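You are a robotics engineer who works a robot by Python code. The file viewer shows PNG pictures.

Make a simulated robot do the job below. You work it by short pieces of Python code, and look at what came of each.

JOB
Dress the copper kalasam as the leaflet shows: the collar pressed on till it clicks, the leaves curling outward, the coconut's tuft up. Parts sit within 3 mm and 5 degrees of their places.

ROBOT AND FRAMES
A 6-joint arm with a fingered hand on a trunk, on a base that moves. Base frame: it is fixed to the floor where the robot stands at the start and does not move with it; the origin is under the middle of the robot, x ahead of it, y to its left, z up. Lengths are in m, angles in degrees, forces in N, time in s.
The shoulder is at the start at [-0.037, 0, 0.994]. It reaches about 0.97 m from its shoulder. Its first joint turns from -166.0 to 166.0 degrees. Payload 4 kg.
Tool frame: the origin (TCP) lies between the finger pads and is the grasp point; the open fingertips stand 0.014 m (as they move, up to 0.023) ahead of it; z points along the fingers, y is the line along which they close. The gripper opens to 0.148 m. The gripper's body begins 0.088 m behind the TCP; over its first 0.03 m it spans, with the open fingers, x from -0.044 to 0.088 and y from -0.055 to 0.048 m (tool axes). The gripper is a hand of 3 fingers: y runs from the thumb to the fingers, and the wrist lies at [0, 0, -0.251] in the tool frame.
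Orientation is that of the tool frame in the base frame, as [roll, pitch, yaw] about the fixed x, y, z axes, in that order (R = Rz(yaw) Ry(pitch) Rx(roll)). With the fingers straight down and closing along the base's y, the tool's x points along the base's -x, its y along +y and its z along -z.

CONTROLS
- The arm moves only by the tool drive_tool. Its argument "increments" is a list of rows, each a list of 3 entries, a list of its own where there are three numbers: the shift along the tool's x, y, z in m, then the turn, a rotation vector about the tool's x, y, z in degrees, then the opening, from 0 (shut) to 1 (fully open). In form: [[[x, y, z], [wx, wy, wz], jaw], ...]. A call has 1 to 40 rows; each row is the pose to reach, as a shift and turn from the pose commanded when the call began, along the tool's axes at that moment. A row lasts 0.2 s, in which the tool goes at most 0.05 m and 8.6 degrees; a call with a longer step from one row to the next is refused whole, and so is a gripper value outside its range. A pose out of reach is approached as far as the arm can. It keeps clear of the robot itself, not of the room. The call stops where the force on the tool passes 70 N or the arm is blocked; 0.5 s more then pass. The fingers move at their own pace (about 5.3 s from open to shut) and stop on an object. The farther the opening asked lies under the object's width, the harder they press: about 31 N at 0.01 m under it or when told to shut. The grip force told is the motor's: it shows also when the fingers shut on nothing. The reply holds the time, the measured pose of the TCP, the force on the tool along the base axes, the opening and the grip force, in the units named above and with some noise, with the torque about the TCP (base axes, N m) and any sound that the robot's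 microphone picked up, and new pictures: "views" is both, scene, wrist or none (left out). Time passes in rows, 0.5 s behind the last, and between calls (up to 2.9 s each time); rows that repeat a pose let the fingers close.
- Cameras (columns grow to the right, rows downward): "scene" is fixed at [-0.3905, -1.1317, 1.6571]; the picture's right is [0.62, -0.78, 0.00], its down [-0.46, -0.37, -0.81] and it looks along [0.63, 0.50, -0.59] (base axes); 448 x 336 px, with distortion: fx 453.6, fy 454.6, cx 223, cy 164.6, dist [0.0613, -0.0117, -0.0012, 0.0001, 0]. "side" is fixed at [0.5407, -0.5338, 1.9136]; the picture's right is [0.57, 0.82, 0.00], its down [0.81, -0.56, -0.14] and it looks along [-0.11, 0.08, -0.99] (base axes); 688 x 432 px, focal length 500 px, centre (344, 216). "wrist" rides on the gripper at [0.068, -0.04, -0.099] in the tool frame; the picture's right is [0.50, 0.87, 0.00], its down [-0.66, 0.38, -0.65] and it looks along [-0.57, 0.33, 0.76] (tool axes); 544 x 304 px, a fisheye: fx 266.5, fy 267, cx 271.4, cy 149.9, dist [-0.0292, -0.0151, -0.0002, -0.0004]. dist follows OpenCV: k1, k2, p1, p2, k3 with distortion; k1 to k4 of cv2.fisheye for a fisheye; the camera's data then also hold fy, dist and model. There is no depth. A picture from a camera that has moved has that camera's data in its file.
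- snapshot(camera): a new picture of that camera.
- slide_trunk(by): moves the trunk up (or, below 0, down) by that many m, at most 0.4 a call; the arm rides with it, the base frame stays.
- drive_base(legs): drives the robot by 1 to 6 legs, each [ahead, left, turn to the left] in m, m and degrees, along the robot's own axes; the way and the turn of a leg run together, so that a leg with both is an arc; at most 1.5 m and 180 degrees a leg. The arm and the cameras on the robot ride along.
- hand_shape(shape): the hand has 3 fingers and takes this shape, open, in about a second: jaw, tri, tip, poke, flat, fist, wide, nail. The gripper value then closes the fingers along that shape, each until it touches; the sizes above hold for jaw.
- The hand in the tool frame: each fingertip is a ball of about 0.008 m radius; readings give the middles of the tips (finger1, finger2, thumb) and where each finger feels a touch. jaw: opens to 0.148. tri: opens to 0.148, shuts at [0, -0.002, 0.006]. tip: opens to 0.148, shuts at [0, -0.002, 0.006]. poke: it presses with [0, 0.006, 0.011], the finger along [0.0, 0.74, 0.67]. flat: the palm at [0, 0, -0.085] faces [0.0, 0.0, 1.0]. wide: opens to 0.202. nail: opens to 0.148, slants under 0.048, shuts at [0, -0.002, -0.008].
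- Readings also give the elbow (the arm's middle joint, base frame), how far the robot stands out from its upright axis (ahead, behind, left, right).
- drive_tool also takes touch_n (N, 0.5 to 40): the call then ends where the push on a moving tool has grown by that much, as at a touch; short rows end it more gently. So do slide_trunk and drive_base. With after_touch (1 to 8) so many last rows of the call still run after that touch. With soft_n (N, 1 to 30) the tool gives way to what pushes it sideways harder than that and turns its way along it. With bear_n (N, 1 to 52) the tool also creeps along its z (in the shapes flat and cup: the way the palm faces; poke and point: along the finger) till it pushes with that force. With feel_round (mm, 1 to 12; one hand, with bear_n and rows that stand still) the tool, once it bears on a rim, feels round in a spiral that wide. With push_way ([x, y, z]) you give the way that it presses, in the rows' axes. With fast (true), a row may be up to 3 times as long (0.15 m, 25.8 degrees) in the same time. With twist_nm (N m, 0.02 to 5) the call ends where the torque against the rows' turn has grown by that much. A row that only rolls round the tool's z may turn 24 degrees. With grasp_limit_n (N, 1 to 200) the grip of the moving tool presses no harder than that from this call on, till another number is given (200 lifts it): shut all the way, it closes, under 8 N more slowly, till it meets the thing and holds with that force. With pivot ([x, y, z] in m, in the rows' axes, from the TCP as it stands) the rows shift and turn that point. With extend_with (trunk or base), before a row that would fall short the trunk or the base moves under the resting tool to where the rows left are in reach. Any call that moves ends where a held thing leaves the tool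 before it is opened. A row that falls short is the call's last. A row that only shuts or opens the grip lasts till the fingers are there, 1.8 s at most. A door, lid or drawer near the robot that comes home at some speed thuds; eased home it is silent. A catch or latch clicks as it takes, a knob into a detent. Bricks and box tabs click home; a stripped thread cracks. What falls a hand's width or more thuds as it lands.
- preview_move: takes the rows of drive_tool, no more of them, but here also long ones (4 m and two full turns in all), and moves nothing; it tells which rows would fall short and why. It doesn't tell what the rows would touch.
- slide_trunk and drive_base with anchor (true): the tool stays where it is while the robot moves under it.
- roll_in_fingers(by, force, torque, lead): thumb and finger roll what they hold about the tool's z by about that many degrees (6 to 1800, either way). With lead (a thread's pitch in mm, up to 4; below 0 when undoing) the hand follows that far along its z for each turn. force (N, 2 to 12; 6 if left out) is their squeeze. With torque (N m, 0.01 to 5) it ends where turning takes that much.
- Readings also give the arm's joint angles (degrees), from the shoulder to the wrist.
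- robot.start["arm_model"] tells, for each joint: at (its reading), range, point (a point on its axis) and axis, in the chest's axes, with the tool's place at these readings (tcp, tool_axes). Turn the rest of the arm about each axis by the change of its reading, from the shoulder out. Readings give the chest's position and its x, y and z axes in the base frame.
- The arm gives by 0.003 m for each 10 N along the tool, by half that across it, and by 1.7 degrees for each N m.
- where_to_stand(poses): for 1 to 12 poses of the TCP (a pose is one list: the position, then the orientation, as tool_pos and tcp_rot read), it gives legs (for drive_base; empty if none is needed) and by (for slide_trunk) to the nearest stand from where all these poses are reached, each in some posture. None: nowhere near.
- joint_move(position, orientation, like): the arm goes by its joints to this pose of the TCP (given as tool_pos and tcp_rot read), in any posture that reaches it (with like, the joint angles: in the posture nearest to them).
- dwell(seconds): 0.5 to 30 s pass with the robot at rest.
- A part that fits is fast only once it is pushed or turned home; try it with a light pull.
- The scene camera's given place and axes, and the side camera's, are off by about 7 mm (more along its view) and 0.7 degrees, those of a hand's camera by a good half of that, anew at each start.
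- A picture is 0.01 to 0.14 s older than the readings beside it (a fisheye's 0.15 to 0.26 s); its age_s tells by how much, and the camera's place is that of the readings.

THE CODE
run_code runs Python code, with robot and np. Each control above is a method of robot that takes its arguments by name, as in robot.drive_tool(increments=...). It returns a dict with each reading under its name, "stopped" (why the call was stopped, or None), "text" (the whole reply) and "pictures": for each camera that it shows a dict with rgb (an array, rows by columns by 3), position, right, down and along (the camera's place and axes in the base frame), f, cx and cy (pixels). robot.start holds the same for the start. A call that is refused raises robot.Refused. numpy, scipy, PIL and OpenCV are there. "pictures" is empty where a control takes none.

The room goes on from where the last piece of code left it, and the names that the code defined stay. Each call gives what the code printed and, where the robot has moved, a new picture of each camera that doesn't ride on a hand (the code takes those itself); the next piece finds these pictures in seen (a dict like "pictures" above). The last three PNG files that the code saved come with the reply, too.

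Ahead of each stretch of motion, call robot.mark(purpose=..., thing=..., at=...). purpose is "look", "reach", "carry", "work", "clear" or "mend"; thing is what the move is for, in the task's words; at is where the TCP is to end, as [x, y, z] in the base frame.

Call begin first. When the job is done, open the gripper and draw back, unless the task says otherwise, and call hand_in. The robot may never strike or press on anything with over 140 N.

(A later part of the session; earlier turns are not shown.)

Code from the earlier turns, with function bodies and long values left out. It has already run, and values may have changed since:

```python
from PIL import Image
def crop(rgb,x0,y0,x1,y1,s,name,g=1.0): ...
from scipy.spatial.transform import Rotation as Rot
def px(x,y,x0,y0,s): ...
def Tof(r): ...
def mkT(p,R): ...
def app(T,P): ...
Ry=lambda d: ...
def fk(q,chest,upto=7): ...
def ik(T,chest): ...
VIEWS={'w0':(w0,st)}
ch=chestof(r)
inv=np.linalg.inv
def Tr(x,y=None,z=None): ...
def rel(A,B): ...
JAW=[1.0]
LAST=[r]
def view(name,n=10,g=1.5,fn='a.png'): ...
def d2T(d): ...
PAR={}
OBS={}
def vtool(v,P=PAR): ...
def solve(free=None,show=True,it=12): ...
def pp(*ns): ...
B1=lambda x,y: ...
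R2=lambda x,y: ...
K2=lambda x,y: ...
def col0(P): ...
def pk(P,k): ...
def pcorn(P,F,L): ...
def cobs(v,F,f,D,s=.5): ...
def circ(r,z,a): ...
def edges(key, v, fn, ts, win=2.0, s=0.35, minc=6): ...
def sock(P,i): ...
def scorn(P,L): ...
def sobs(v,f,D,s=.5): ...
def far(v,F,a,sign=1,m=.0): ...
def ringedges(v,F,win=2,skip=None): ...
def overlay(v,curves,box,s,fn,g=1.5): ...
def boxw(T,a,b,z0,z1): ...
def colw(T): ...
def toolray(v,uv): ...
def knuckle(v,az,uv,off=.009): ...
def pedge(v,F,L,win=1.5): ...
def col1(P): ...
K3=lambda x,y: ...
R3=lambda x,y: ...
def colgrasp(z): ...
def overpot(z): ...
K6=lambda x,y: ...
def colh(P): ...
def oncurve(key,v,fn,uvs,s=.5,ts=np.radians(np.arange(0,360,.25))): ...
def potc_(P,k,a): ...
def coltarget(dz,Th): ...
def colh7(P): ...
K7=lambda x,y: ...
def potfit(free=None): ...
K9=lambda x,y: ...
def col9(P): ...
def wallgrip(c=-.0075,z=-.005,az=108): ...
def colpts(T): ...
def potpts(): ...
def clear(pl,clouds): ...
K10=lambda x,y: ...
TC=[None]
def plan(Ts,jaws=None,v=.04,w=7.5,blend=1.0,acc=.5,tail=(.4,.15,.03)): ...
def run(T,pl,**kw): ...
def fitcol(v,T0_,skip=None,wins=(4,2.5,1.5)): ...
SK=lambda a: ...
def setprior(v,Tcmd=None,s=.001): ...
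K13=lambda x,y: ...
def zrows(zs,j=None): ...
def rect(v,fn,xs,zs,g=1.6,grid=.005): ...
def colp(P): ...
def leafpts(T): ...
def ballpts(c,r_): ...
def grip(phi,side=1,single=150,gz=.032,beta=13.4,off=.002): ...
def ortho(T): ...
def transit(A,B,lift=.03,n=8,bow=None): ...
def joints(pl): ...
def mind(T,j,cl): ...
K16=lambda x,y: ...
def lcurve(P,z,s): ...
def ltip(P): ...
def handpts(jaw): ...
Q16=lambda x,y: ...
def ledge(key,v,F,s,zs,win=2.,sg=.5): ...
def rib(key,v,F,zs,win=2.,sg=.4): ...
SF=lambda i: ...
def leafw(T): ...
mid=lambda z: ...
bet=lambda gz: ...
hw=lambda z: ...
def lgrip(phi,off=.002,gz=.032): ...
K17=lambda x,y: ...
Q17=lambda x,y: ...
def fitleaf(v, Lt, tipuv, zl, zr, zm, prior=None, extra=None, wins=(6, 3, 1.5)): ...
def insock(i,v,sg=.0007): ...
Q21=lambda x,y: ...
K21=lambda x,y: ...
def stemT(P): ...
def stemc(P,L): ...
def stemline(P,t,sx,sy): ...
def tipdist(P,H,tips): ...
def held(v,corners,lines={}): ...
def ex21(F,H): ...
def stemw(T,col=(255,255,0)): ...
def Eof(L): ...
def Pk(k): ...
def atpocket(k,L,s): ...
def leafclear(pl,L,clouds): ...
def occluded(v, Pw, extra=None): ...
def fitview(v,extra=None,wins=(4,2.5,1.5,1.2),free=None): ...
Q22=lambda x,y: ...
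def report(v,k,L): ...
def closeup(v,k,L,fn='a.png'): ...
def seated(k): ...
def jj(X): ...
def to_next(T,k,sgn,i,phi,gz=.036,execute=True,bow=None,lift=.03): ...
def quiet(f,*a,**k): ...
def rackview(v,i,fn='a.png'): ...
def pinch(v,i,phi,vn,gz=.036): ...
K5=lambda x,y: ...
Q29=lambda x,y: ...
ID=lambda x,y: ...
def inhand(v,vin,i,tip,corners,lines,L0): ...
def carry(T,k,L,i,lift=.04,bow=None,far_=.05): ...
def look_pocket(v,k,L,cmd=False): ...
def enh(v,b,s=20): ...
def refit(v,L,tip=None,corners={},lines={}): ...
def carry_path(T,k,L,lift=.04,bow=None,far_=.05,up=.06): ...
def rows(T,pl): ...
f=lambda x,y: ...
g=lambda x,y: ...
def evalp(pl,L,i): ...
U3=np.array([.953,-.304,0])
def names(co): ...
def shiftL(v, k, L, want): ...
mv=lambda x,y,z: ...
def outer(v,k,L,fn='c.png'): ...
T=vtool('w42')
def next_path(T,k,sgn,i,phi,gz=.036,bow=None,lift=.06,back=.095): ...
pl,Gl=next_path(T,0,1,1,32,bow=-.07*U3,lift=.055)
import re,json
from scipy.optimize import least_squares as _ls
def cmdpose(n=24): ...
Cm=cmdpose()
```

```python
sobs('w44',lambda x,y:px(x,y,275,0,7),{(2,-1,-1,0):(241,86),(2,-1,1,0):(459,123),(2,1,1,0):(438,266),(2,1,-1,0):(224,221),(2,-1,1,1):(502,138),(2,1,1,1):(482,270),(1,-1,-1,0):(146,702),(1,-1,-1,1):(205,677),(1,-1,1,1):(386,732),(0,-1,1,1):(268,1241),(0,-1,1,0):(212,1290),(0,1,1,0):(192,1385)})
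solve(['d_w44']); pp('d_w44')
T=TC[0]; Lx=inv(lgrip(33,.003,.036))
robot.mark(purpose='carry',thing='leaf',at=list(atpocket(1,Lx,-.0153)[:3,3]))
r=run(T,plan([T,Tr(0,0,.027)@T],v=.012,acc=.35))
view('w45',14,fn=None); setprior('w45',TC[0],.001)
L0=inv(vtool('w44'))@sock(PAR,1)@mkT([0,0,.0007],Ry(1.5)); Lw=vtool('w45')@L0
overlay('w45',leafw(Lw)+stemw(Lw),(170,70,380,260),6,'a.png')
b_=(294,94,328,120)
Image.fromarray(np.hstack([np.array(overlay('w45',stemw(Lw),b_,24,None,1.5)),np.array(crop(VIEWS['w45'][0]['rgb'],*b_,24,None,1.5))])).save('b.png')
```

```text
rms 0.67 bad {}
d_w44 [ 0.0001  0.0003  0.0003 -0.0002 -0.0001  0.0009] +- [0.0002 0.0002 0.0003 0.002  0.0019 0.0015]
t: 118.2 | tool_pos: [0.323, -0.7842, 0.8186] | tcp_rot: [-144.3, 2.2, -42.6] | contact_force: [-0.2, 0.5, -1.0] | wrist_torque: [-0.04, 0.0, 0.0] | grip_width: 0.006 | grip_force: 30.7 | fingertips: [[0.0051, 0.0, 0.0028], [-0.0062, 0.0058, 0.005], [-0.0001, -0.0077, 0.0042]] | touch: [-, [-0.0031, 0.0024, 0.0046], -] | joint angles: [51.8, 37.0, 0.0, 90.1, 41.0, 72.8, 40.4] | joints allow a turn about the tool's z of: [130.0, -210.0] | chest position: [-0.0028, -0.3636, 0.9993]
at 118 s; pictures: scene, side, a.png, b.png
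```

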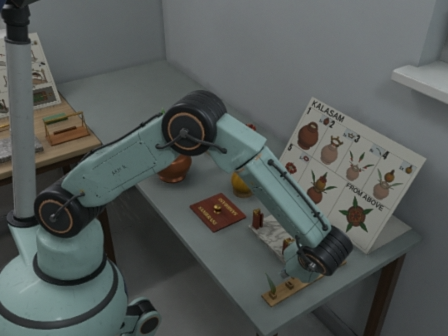

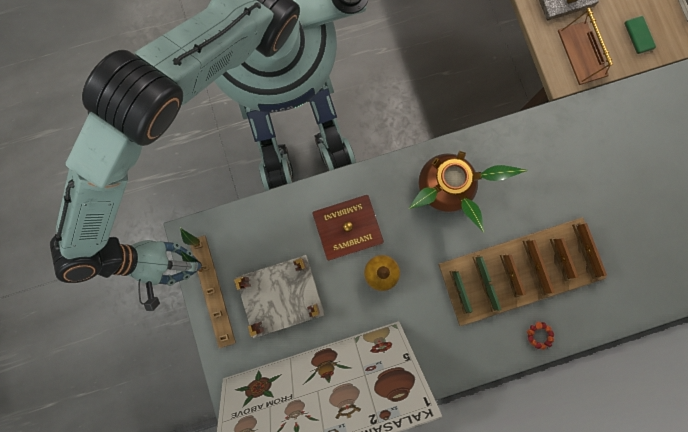

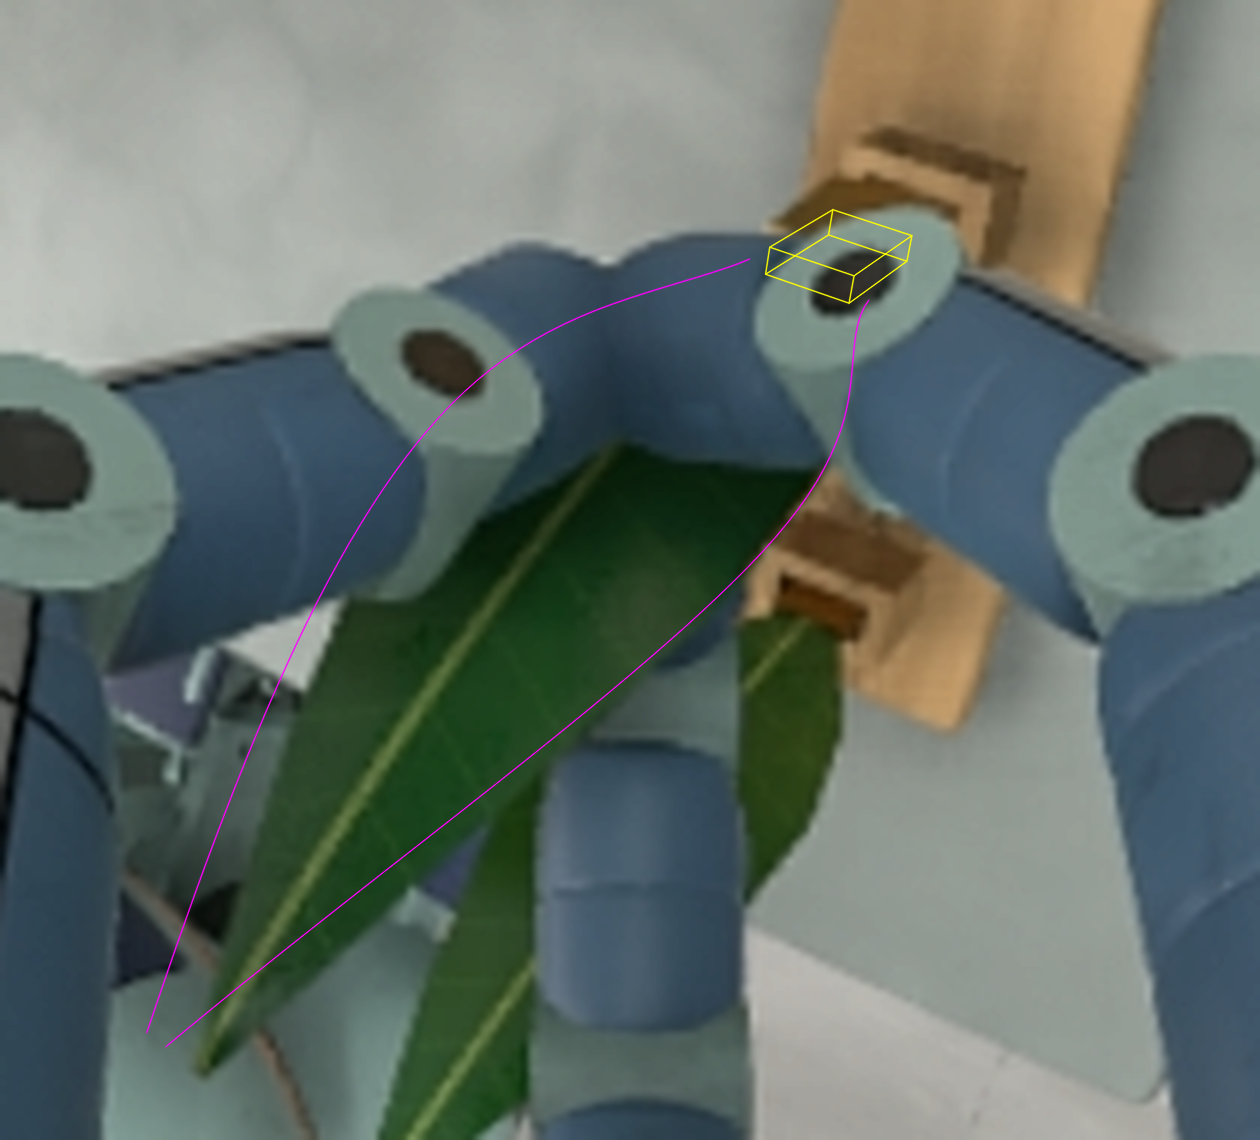

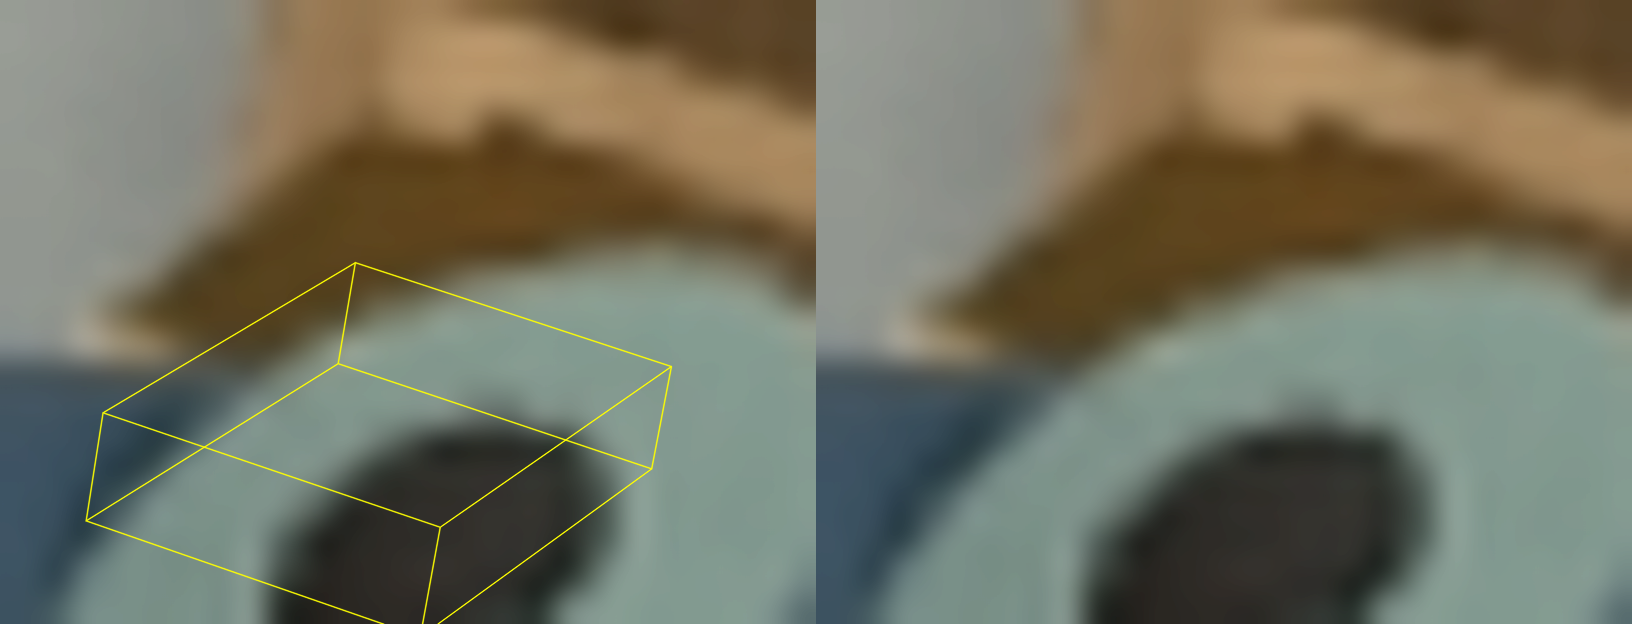

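```python
def inhand2(v,vin,i,tip,corners,lines,L0,zq=.033):
    def ex(F,H):
        held(v,corners,lines)(F,H); q=np.array([mid(zq),0,zq])
        OBS[('ins',v)]=(None,lambda P:(app(inv(sock(P,i))@vtool(vin,P)@H(P),q)-q-[0,0,.0009])/[1.2,.8,.5],None,.001,None)
    Lw=vtool(v)@L0; vis=lambda s:(lambda zs:zs[~occluded(v,app(Lw,lcurve(PAR,zs,s)))])(np.linspace(.044,.088,16))
    L=fitleaf(v,L0,tip,vis(-1),vis(1),vis(0),extra=ex,wins=(4,2,1.5))
    print(rel(sock(PAR,i)@Tr(mid(zq),0,zq),vtool(vin)@L@Tr(mid(zq),0,zq)),tipdist(PAR,lambda P:L,np.array(VIEWS[v][1]['fingertips'])))
    Lw=vtool(v)@L; overlay(v,leafw(Lw)+stemw(Lw),(170,70,380,260),6,'a.png'); return L
g=lambda x,y:px(x,y,294,94,24)
L45=inhand2('w45','w44',1,px(203,1076,170,70,6),{(-1,-1):g(372,112)},{(-1,-1):[g(150,275),g(290,170)]},L0)
def flipq(q):
    q=q.copy(); q[4]=(q[4]+360)%360-180; q[5]*=-1; q[6]=(q[6]+360)%360-180; return q
def jtransit(A,qa,B,qb,lift=.04,bow=None,n=24,ease=None):
    out=[];Q=[]; q=qa.copy()
    for t in np.linspace(0,1,n+1):
        s=t if ease is None else ease(t)
        q=q.copy(); q[4:]=(qa+(qb-qa)*s)[4:]
        p=A[:3,3]+(B[:3,3]-A[:3,3])*t+np.sin(np.pi*t)*(np.array([0,0,lift])+(0 if bow is None else bow))
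        def F(x): qq=q.copy(); qq[[0,1,3]]=x; return (fk(qq,ch)[:3,3]-p)*1e3
        s_=_ls(F,q[[0,1,3]]); q[[0,1,3]]=s_.x; out.append(ortho(fk(q,ch))); Q.append(q)
    out[0]=A; out[-1]=B
    return out,np.array(Q)
T=cmdpose(); L=L45
A=Tr(0,0,.06)@T; B=atpocket(1,L,.045); qa=ik(A,ch)[0]; qb=flipq(ik(B,ch)[0]); print(qa.round(0),qb.round(0),flipq(ik(atpocket(1,L,-.0153),ch)[0]).round(0))
Ts,Q=jtransit(A,qa,B,qb,.08,-.04*U3); print(Q.round(0)[::2])
pl=plan([T]+Ts+[atpocket(1,L,.009)],v=.036,w=7.5,tail=(.45,.18,.05,.01)); evalp(pl,L,1)
print(robot.preview_move(increments=rows(T,pl))['text'])
```

```text
rms 0.64 bad {}
(np.int64(8), np.int64(14), np.int64(15)) [-0.0011  0.0007  0.0001] [-0.3432  4.3475  2.3272] +- [0.0004 0.0002 0.0003] [0.3949 0.5407 0.5193]
(array([-0.0004,  0.0007,  0.0007]), array([-0.3128,  5.8472,  2.3319])) [-0.0066  0.0061 -0.0068]
n 24 rms 0.5 cmd-reading (tool axes) [-0.73 -0.37  0.61] [ 0.11 -0.33  0.14]
[53. 32.  0. 89. 40. 79. 45.] [-77.  11.   0. 132.  92. -60. 106.] [-70.  15.   0. 135.  81. -56. 116.]
[[ 53.  32.   0.  89.  40.  79.  45.]
 [ 51.  17.   0. 107.  44.  67.  50.]
 [ 48.   2.   0. 123.  48.  56.  55.]
 [ 42. -13.   0. 137.  53.  44.  60.]
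 [ 32. -28.   0. 147.  57.  33.  65.]
 [ 18. -39.   0. 155.  61.  21.  70.]
 [  1. -45.   0. 160.  66.   9.  75.]
 [-18. -45.   0. 162.  70.  -2.  81.]
 [-35. -40.   0. 161.  74. -14.  86.]
 [-51. -30.   0. 157.  79. -25.  91.]
 [-63. -18.   0. 151.  83. -37.  96.]
 [-71.  -4.   0. 143.  88. -48. 101.]
 [-77.  11.   0. 132.  92. -60. 106.]]
rows 27 J6max 76.0 J4max 162.0 J1 -75.0
placed [450, 448, 434, 406, 377, 348, 320, 294, 269, 247, 225, 202, 181, 163, 149, 138, 128, 120, 118, 121, 123, 105, 88, 77, 73, 72, 72]
rack [26, 41, 53, 69, 95, 114, 138, 167, 198, 230, 260, 289, 317, 344, 372, 401, 430, 461, 492, 523, 555, 585, 596, 591, 588, 587, 587]
leaf-posts [73, 74, 71, 71, 81, 97, 119, 143, 150, 158, 168, 183, 201, 220, 243, 267, 291, 316, 340, 364, 389, 412, 419, 412, 408, 407, 407]
leaf-pot [511, 512, 502, 477, 451, 423, 396, 369, 343, 317, 292, 267, 243, 213, 183, 152, 122, 95, 74, 58, 54, 42, 29, 16, 10, 8, 8]
leaf-placed [462, 457, 440, 411, 382, 353, 325, 298, 272, 247, 223, 200, 178, 152, 128, 110, 96, 87, 85, 91, 101, 82, 66, 59, 56, 55, 55]
would fall short: row 9, 10, 11, 12, 13, 14, 15, 16, 17, 18, 19, 20, 21, 22, 23, 24, 25, 26, 27 (row 9: the arm would meet the robot's body; short by 0.013 m and 2.0 degrees; another posture of the arm reaches the last pose; with extend_with the robot looks for a place from which the rows are in reach)
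fingertips at the last pose, as now bent (base frame): [[0.437, -0.147, 0.911], [0.435, -0.138, 0.902], [0.442, -0.139, 0.913]]
at 118 s; pictures: scene, side, a.png
```

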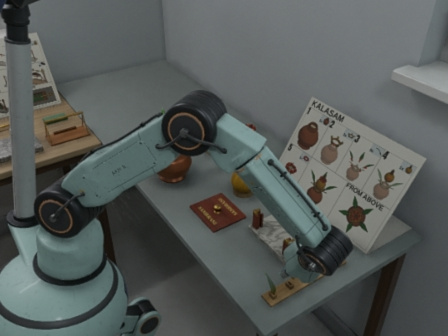

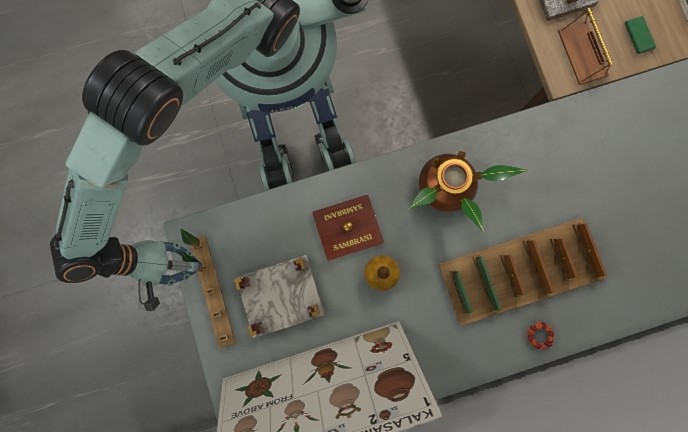

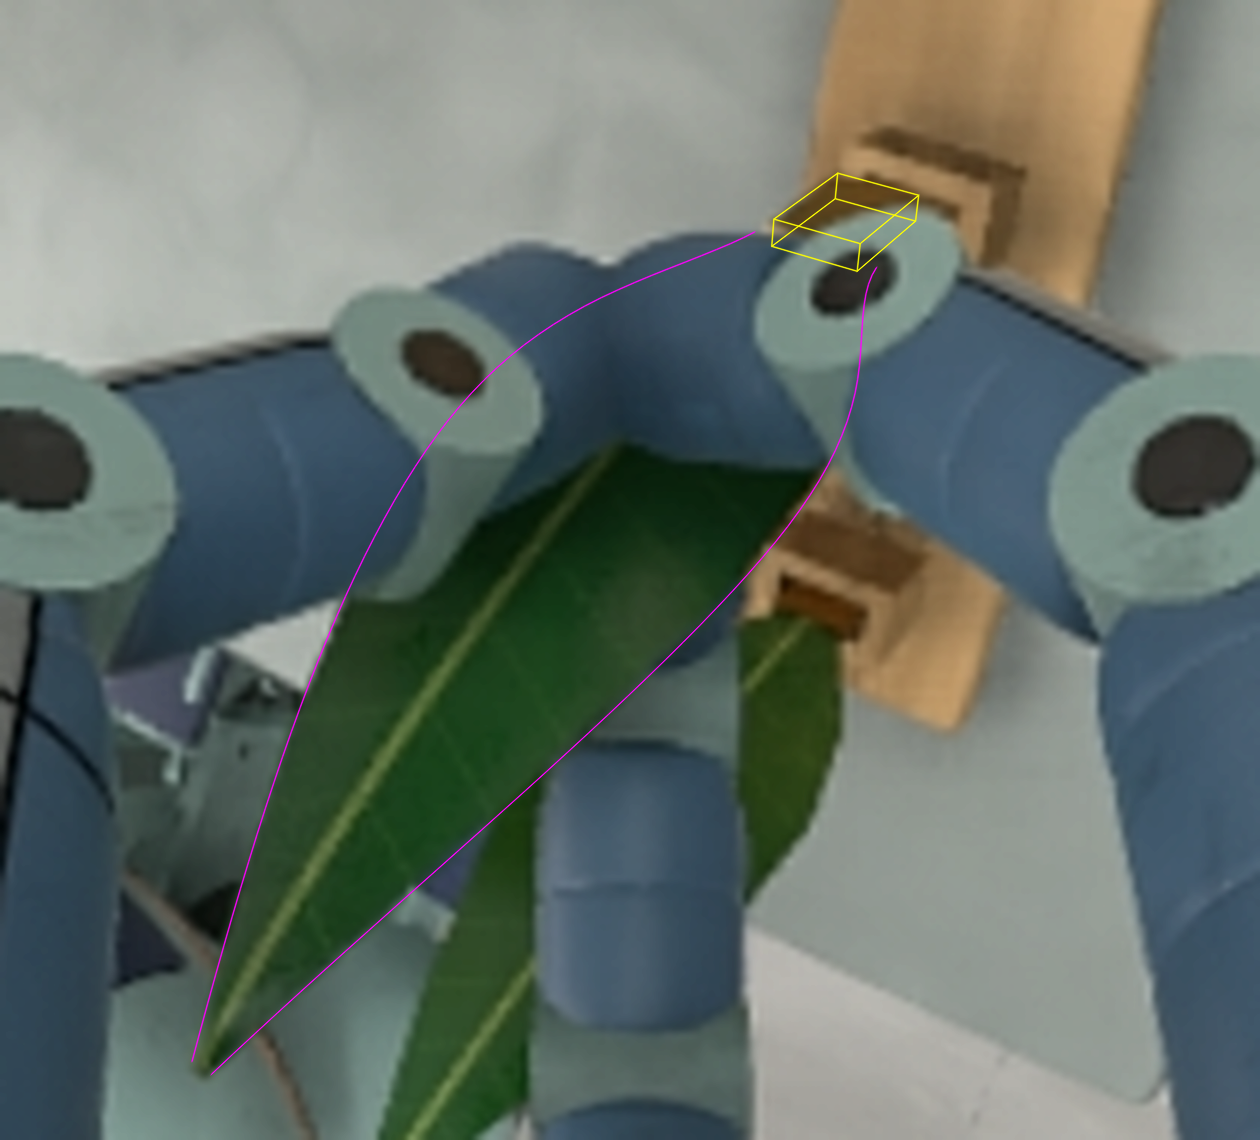

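```python
def cmdpose(n=60):
    rg=np.random.default_rng(1); T0_=Tof(LAST[0]); D=[]
    for _ in range(n):
        d=rg.uniform(-.11,.11,3); a=rg.uniform(-1,1,3)*[25,25,70]
        t=robot.preview_move(increments=[[d.tolist(),a.tolist(),float(JAW[0])]])['text']
        if not t.startswith('every'): continue
        D.append((mkT(d,Rot.from_rotvec(np.radians(a)).as_matrix()),np.array(json.loads(re.search(r'\[\[.*\]\]',t).group(0)))))
    tips=np.array(LAST[0]['fingertips'])
    s=_ls(lambda x:np.r_[np.concatenate([(app(T0_@d2T(x[:6])@M,tips+x[6:].reshape(3,3))-P).ravel() for M,P in D])*1e3,x[6:]*400],np.zeros(15))
    print('n',len(D),'rms',np.sqrt(np.mean(s.fun**2)).round(2),'cmd-reading (tool axes)',(s.x[:3]*1e3).round(2),np.degrees(s.x[3:6]).round(2),'tips',((tips+s.x[6:].reshape(3,3))*1e3).round(1).tolist())
    return T0_@d2T(s.x[:6])
T=cmdpose(); print(rel(T,vtool('w45')))
A=Tr(0,0,.06)@T; qa=ik(A,ch)[0]
for bump in ((0,-12,0,0),(0,-20,0,10),(0,-25,0,20),(0,-32,0,25)):
    Q=np.array([qa+(qb-qa)*t+np.sin(np.pi*t)*np.r_[bump,0,0,0] for t in np.linspace(0,1,25)]); Ts=[ortho(fk(q_,ch)) for q_ in Q]; Ts[0]=A; Ts[-1]=B
    pl=plan([T]+Ts+[atpocket(1,L,.009)],v=.04,w=8.2,tail=(.45,.18,.05,.01)); print(bump,[x[:3,3].round(2).tolist() for x in Ts[::4]]); evalp(pl,L,0)
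    print(robot.preview_move(increments=rows(T,pl[:40]))['text'].split('\n')[0])
pl=carry_path(T,1,L,.07,-.04*U3,.045); evalp(pl,L,1)
```

```text
n 54 rms 0.29 cmd-reading (tool axes) [-1.11 -0.39  0.62] [ 0.07 -0.37  0.14] tips [[6.0, -0.0, 3.0], [-6.0, 5.0, 4.9], [0.0, -7.0, 3.9]]
(array([-0.0004,  0.001 , -0.001 ]), array([-0.2189,  0.1367, -0.0707]))
(0, -12, 0, 0) [[0.32, -0.78, 0.88], [0.5, -0.69, 0.9], [0.62, -0.55, 0.94], [0.66, -0.4, 0.96], [0.62, -0.27, 0.96], [0.54, -0.17, 0.94], [0.42, -0.12, 0.94]]
rows 31 J6max 77.0 J4max 134.0 J1 -75.0
placed [450, 447, 432, 407, 382, 358, 334, 311, 289, 268, 241, 212, 185, 160, 136, 116, 101, 77, 45, 25, 28, 38, 37, 34, 45, 72, 84, 77, 73, 72, 72]
leaf-posts [73, 73, 55, 32, 31, 50, 50, 69, 58, 64, 81, 106, 135, 167, 199, 231, 262, 292, 320, 347, 371, 386, 398, 408, 417, 424, 421, 412, 409, 407, 407]
leaf-pot [511, 512, 501, 481, 461, 440, 419, 396, 373, 349, 324, 299, 276, 254, 233, 214, 193, 172, 155, 130, 101, 72, 50, 36, 30, 31, 28, 16, 10, 8, 8]
leaf-placed [462, 455, 439, 415, 391, 367, 342, 316, 290, 264, 239, 215, 194, 175, 160, 150, 125, 96, 69, 41, 8, 6, 19, 21, 21, 44, 61, 58, 56, 55, 55]
every row is in reach
(0, -20, 0, 10) [[0.32, -0.78, 0.88], [0.48, -0.67, 0.91], [0.57, -0.53, 0.95], [0.6, -0.39, 0.97], [0.57, -0.28, 0.96], [0.51, -0.19, 0.95], [0.42, -0.12, 0.94]]
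rows 28 J6max 77.0 J4max 134.0 J1 -75.0
placed [450, 447, 428, 399, 370, 340, 311, 283, 255, 229, 195, 160, 126, 94, 68, 54, 57, 50, 46, 56, 53, 53, 73, 84, 77, 73, 72, 72]
leaf-posts [73, 72, 53, 30, 32, 53, 74, 67, 66, 76, 95, 124, 156, 191, 225, 259, 292, 319, 341, 362, 381, 399, 416, 420, 412, 409, 407, 407]
leaf-pot [511, 512, 498, 474, 449, 423, 396, 368, 340, 312, 284, 256, 230, 205, 183, 163, 136, 103, 72, 45, 38, 35, 30, 28, 16, 10, 8, 8]
leaf-placed [462, 455, 435, 407, 378, 348, 318, 287, 257, 225, 195, 166, 140, 119, 107, 101, 75, 47, 16, 18, 35, 36, 47, 62, 58, 56, 55, 55]
every row is in reach
(0, -25, 0, 20) [[0.32, -0.78, 0.88], [0.46, -0.65, 0.9], [0.52, -0.5, 0.93], [0.53, -0.39, 0.94], [0.51, -0.29, 0.94], [0.48, -0.21, 0.93], [0.42, -0.12, 0.94]]
rows 26 J6max 77.0 J4max 135.0 J1 -75.0
placed [450, 446, 426, 394, 361, 327, 293, 259, 225, 191, 157, 118, 78, 39, 5, 13, 24, 40, 62, 64, 77, 85, 77, 73, 72, 72]
leaf-posts [73, 72, 53, 28, 31, 45, 76, 68, 66, 79, 103, 134, 165, 195, 226, 258, 289, 320, 350, 380, 408, 419, 412, 409, 407, 407]
leaf-pot [511, 511, 496, 468, 438, 408, 375, 342, 309, 275, 241, 207, 174, 143, 114, 86, 56, 30, 28, 30, 27, 28, 16, 10, 8, 8]
leaf-placed [462, 455, 433, 401, 368, 334, 299, 264, 228, 191, 154, 118, 84, 55, 39, 23, 16, 15, 38, 48, 54, 63, 59, 56, 55, 55]
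every row is in reach
(0, -32, 0, 25) [[0.32, -0.78, 0.88], [0.46, -0.64, 0.92], [0.5, -0.49, 0.95], [0.5, -0.38, 0.96], [0.49, -0.3, 0.96], [0.47, -0.22, 0.95], [0.42, -0.12, 0.94]]
rows 26 J6max 77.0 J4max 139.0 J1 -75.0
placed [450, 447, 427, 396, 362, 329, 295, 261, 228, 195, 161, 123, 87, 53, 28, 28, 37, 50, 68, 76, 82, 85, 77, 73, 72, 72]
leaf-posts [73, 73, 55, 34, 40, 51, 79, 76, 81, 94, 113, 137, 165, 194, 224, 255, 285, 316, 347, 378, 407, 418, 412, 408, 407, 407]
leaf-pot [511, 511, 497, 470, 441, 409, 377, 345, 312, 279, 247, 214, 183, 153, 125, 92, 62, 39, 39, 37, 31, 28, 16, 10, 8, 8]
leaf-placed [462, 455, 434, 402, 369, 335, 300, 265, 229, 194, 158, 123, 90, 60, 34, 12, 4, 21, 42, 60, 59, 63, 59, 56, 55, 55]
every row is in reach
rows 46 J6max 88.0 J4max 134.0 J1 -77.0
placed [450, 448, 437, 419, 400, 382, 366, 351, 326, 301, 277, 256, 237, 222, 211, 203, 187, 174, 164, 157, 153, 148, 140, 126, 115, 110, 109, 109, 109, 109, 111, 113, 115, 115, 117, 120, 124, 125, 116, 108, 101, 88, 78, 73, 72, 72]
rack [26, 43, 54, 58, 66, 76, 89, 102, 116, 131, 147, 163, 180, 197, 215, 233, 251, 269, 287, 306, 325, 343, 358, 373, 388, 403, 419, 434, 449, 464, 480, 496, 510, 523, 535, 546, 558, 570, 579, 589, 599, 598, 591, 588, 587, 587]
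leaf-posts [73, 75, 73, 70, 72, 76, 84, 94, 106, 121, 136, 141, 143, 147, 153, 161, 170, 179, 189, 200, 211, 220, 229, 238, 248, 258, 267, 276, 285, 294, 304, 314, 324, 334, 345, 356, 369, 381, 393, 406, 419, 420, 412, 409, 407, 407]
leaf-pot [511, 512, 505, 490, 475, 460, 444, 428, 413, 398, 384, 370, 355, 339, 324, 309, 294, 280, 267, 254, 242, 229, 216, 204, 192, 180, 169, 158, 147, 136, 125, 113, 100, 88, 78, 68, 59, 53, 53, 44, 41, 30, 16, 10, 8, 8]
leaf-placed [462, 456, 445, 428, 412, 397, 381, 367, 353, 339, 325, 309, 293, 277, 261, 247, 232, 219, 206, 195, 185, 177, 169, 162, 158, 154, 150, 143, 135, 127, 121, 115, 108, 103, 99, 97, 98, 100, 104, 92, 79, 66, 59, 56, 55, 55]
at 118 s; pictures: scene, side
```

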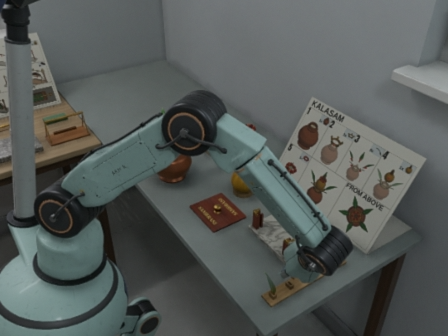

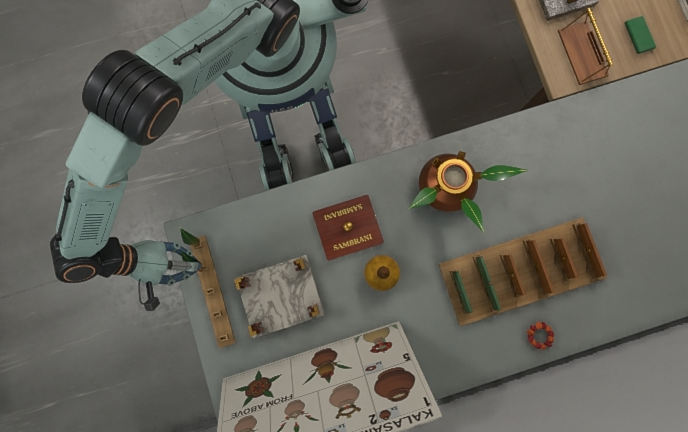

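```python
def jarc(A,qa,B,qb,bump,n=24):
    Q=np.array([qa+(qb-qa)*t+np.sin(np.pi*t)*np.r_[bump,0,0,0] for t in np.linspace(0,1,n+1)]); Ts=[ortho(fk(q_,ch)) for q_ in Q]; Ts[0]=A; Ts[-1]=B; return Ts,Q
for bump in ((0,-38,0,20),(0,-42,0,22),(0,-45,0,22)):
    Ts,Q=jarc(A,qa,B,qb,bump)
    pl=plan([T]+Ts+[atpocket(1,L,.008)],v=.038,w=8.,tail=(.45,.18,.05,.01)); print(bump,[x[:3,3].round(2).tolist() for x in Ts[::4]],Q[:,1].min()); evalp(pl,L,1)
    print(robot.preview_move(increments=rows(T,pl[:40]+[(atpocket(1,L,-.018),0)]))['text'].split('\n')[0])
```

```text
(0, -38, 0, 20) [[0.32, -0.78, 0.88], [0.47, -0.65, 0.96], [0.53, -0.5, 1.03], [0.53, -0.39, 1.05], [0.52, -0.3, 1.03], [0.49, -0.21, 0.99], [0.42, -0.12, 0.94]] -17.40249990827119
rows 29 J6max 77.0 J4max 135.0 J1 -75.0
placed [450, 447, 432, 405, 377, 350, 323, 297, 272, 247, 219, 192, 168, 146, 129, 116, 108, 105, 104, 99, 99, 93, 82, 86, 85, 77, 73, 72, 71]
rack [26, 44, 66, 91, 120, 151, 184, 217, 250, 282, 309, 336, 362, 388, 413, 437, 460, 483, 505, 526, 545, 562, 579, 595, 597, 591, 588, 587, 586]
leaf-posts [73, 73, 60, 45, 53, 69, 92, 119, 121, 132, 150, 172, 197, 225, 254, 278, 298, 315, 331, 346, 362, 379, 398, 416, 419, 412, 408, 407, 407]
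leaf-pot [511, 512, 502, 480, 457, 432, 407, 382, 358, 334, 312, 290, 271, 253, 234, 211, 187, 159, 131, 104, 85, 72, 56, 39, 28, 15, 9, 7, 7]
leaf-placed [462, 456, 438, 411, 383, 354, 326, 298, 271, 244, 220, 197, 178, 161, 146, 127, 109, 93, 82, 74, 72, 75, 61, 60, 63, 58, 55, 54, 54]
every row is in reach
(0, -42, 0, 22) [[0.32, -0.78, 0.88], [0.47, -0.64, 0.97], [0.51, -0.5, 1.04], [0.51, -0.39, 1.07], [0.5, -0.31, 1.05], [0.48, -0.22, 0.99], [0.42, -0.12, 0.94]] -21.368279353766425
rows 29 J6max 77.0 J4max 137.0 J1 -75.0
placed [450, 447, 432, 405, 377, 350, 324, 298, 273, 249, 222, 197, 175, 156, 141, 130, 122, 117, 113, 107, 104, 100, 86, 88, 86, 77, 73, 72, 71]
rack [26, 44, 66, 92, 121, 153, 185, 218, 251, 284, 314, 340, 366, 392, 416, 440, 462, 483, 504, 526, 543, 561, 578, 594, 597, 591, 588, 587, 586]
leaf-posts [73, 73, 61, 48, 57, 74, 98, 128, 132, 144, 163, 186, 212, 239, 265, 287, 306, 321, 335, 348, 363, 380, 398, 416, 419, 412, 408, 407, 407]
leaf-pot [511, 512, 502, 481, 457, 432, 408, 383, 360, 337, 316, 296, 277, 261, 242, 221, 196, 167, 139, 111, 91, 78, 60, 41, 28, 15, 9, 7, 7]
leaf-placed [462, 456, 438, 411, 383, 355, 327, 299, 272, 247, 223, 201, 183, 169, 152, 135, 117, 99, 87, 80, 78, 81, 65, 61, 63, 58, 55, 54, 54]
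every row is in reach
(0, -45, 0, 22) [[0.32, -0.78, 0.88], [0.47, -0.64, 0.98], [0.51, -0.49, 1.06], [0.51, -0.39, 1.1], [0.5, -0.31, 1.07], [0.49, -0.22, 1.01], [0.42, -0.12, 0.94]] -24.34261393788786
rows 29 J6max 77.0 J4max 137.0 J1 -75.0
placed [450, 447, 431, 404, 377, 351, 325, 300, 277, 253, 228, 206, 187, 172, 161, 153, 144, 137, 128, 119, 114, 106, 90, 89, 86, 77, 73, 72, 71]
rack [26, 44, 68, 95, 126, 159, 192, 225, 259, 292, 325, 353, 379, 404, 428, 451, 472, 492, 511, 531, 547, 563, 579, 595, 598, 591, 588, 587, 586]
leaf-posts [73, 73, 61, 51, 63, 82, 108, 138, 145, 161, 181, 206, 233, 262, 288, 309, 325, 337, 346, 357, 369, 383, 399, 416, 419, 412, 408, 407, 407]
leaf-pot [511, 512, 502, 481, 457, 433, 409, 386, 364, 343, 323, 306, 290, 277, 259, 240, 214, 184, 153, 124, 102, 86, 64, 43, 29, 15, 9, 7, 7]
leaf-placed [462, 455, 437, 410, 382, 354, 327, 300, 275, 251, 230, 211, 197, 185, 170, 155, 137, 118, 103, 92, 88, 87, 68, 62, 63, 58, 55, 54, 54]
every row is in reach
at 118 s; pictures: scene, side
```

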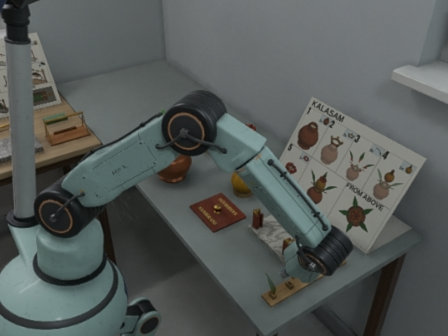

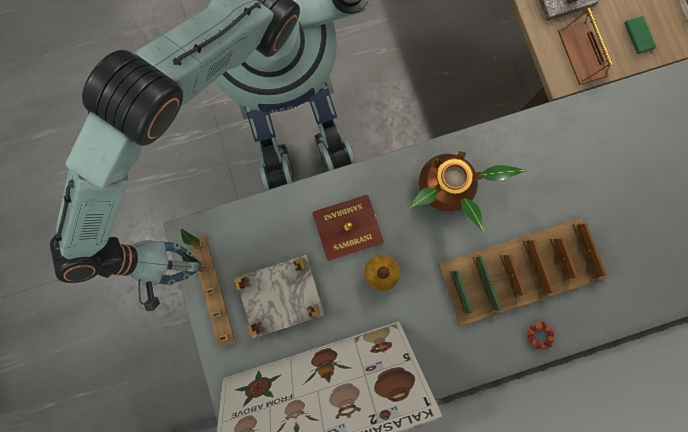

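```python
Ts,Q=jarc(A,qa,B,qb,(0,-38,0,20))
pl=plan([T]+Ts+[atpocket(1,L,.010)],v=.038,w=8.,tail=(.45,.18,.05,.01))
print(robot.preview_move(increments=rows(T,pl))['text'].split('\n')[0])
robot.mark(purpose='carry',thing='leaf',at=list(atpocket(1,L,-.0153)[:3,3]))
r=run(T,pl)
if not r['stopped']:
    look_pocket('w46',1,L,cmd=False); outer('w46',1,L); Cm=cmdpose()
```

```text
every row is in reach
t: 124.1 | tool_pos: [0.4335, -0.14, 0.9122] | tcp_rot: [-129.9, -23.6, -83.4] | contact_force: [0.8, -0.3, -0.2] | wrist_torque: [0.02, 0.01, 0.0] | grip_width: 0.006 | grip_force: 31.4 | fingertips: [[0.0051, 0.0, 0.0028], [-0.0062, 0.0058, 0.005], [-0.0001, -0.0077, 0.0042]] | touch: [-, [-0.0018, 0.0018, 0.0055], -] | joint angles: [-72.9, 12.9, 0.0, 134.2, 85.4, -57.5, 112.5] | joints allow a turn about the tool's z of: [60.0, -280.0] | chest position: [-0.0027, -0.3637, 0.9993]
rms 0.47 bad {}
d_w46 [-0.0002  0.0004 -0.002   0.0009 -0.0006 -0.0029] +- [0.0003 0.0003 0.0004 0.0024 0.0023 0.0019]
stem end in pocket frame (mm) [ 1.   1.9 12.8] turn [-0.2 -0.1 -0.1]
force in pocket frame [-0.4489 -0.4584 -0.5986]
n 36 rms 0.28 cmd-reading (tool axes) [0.69 0.42 1.37] [ 0.01  0.09 -0.28] tips [[5.9, -0.1, 2.9], [-6.0, 5.0, 5.0], [0.0, -7.0, 4.0]]
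at 124 s; pictures: scene, side, a.png, b.png, c.png
```

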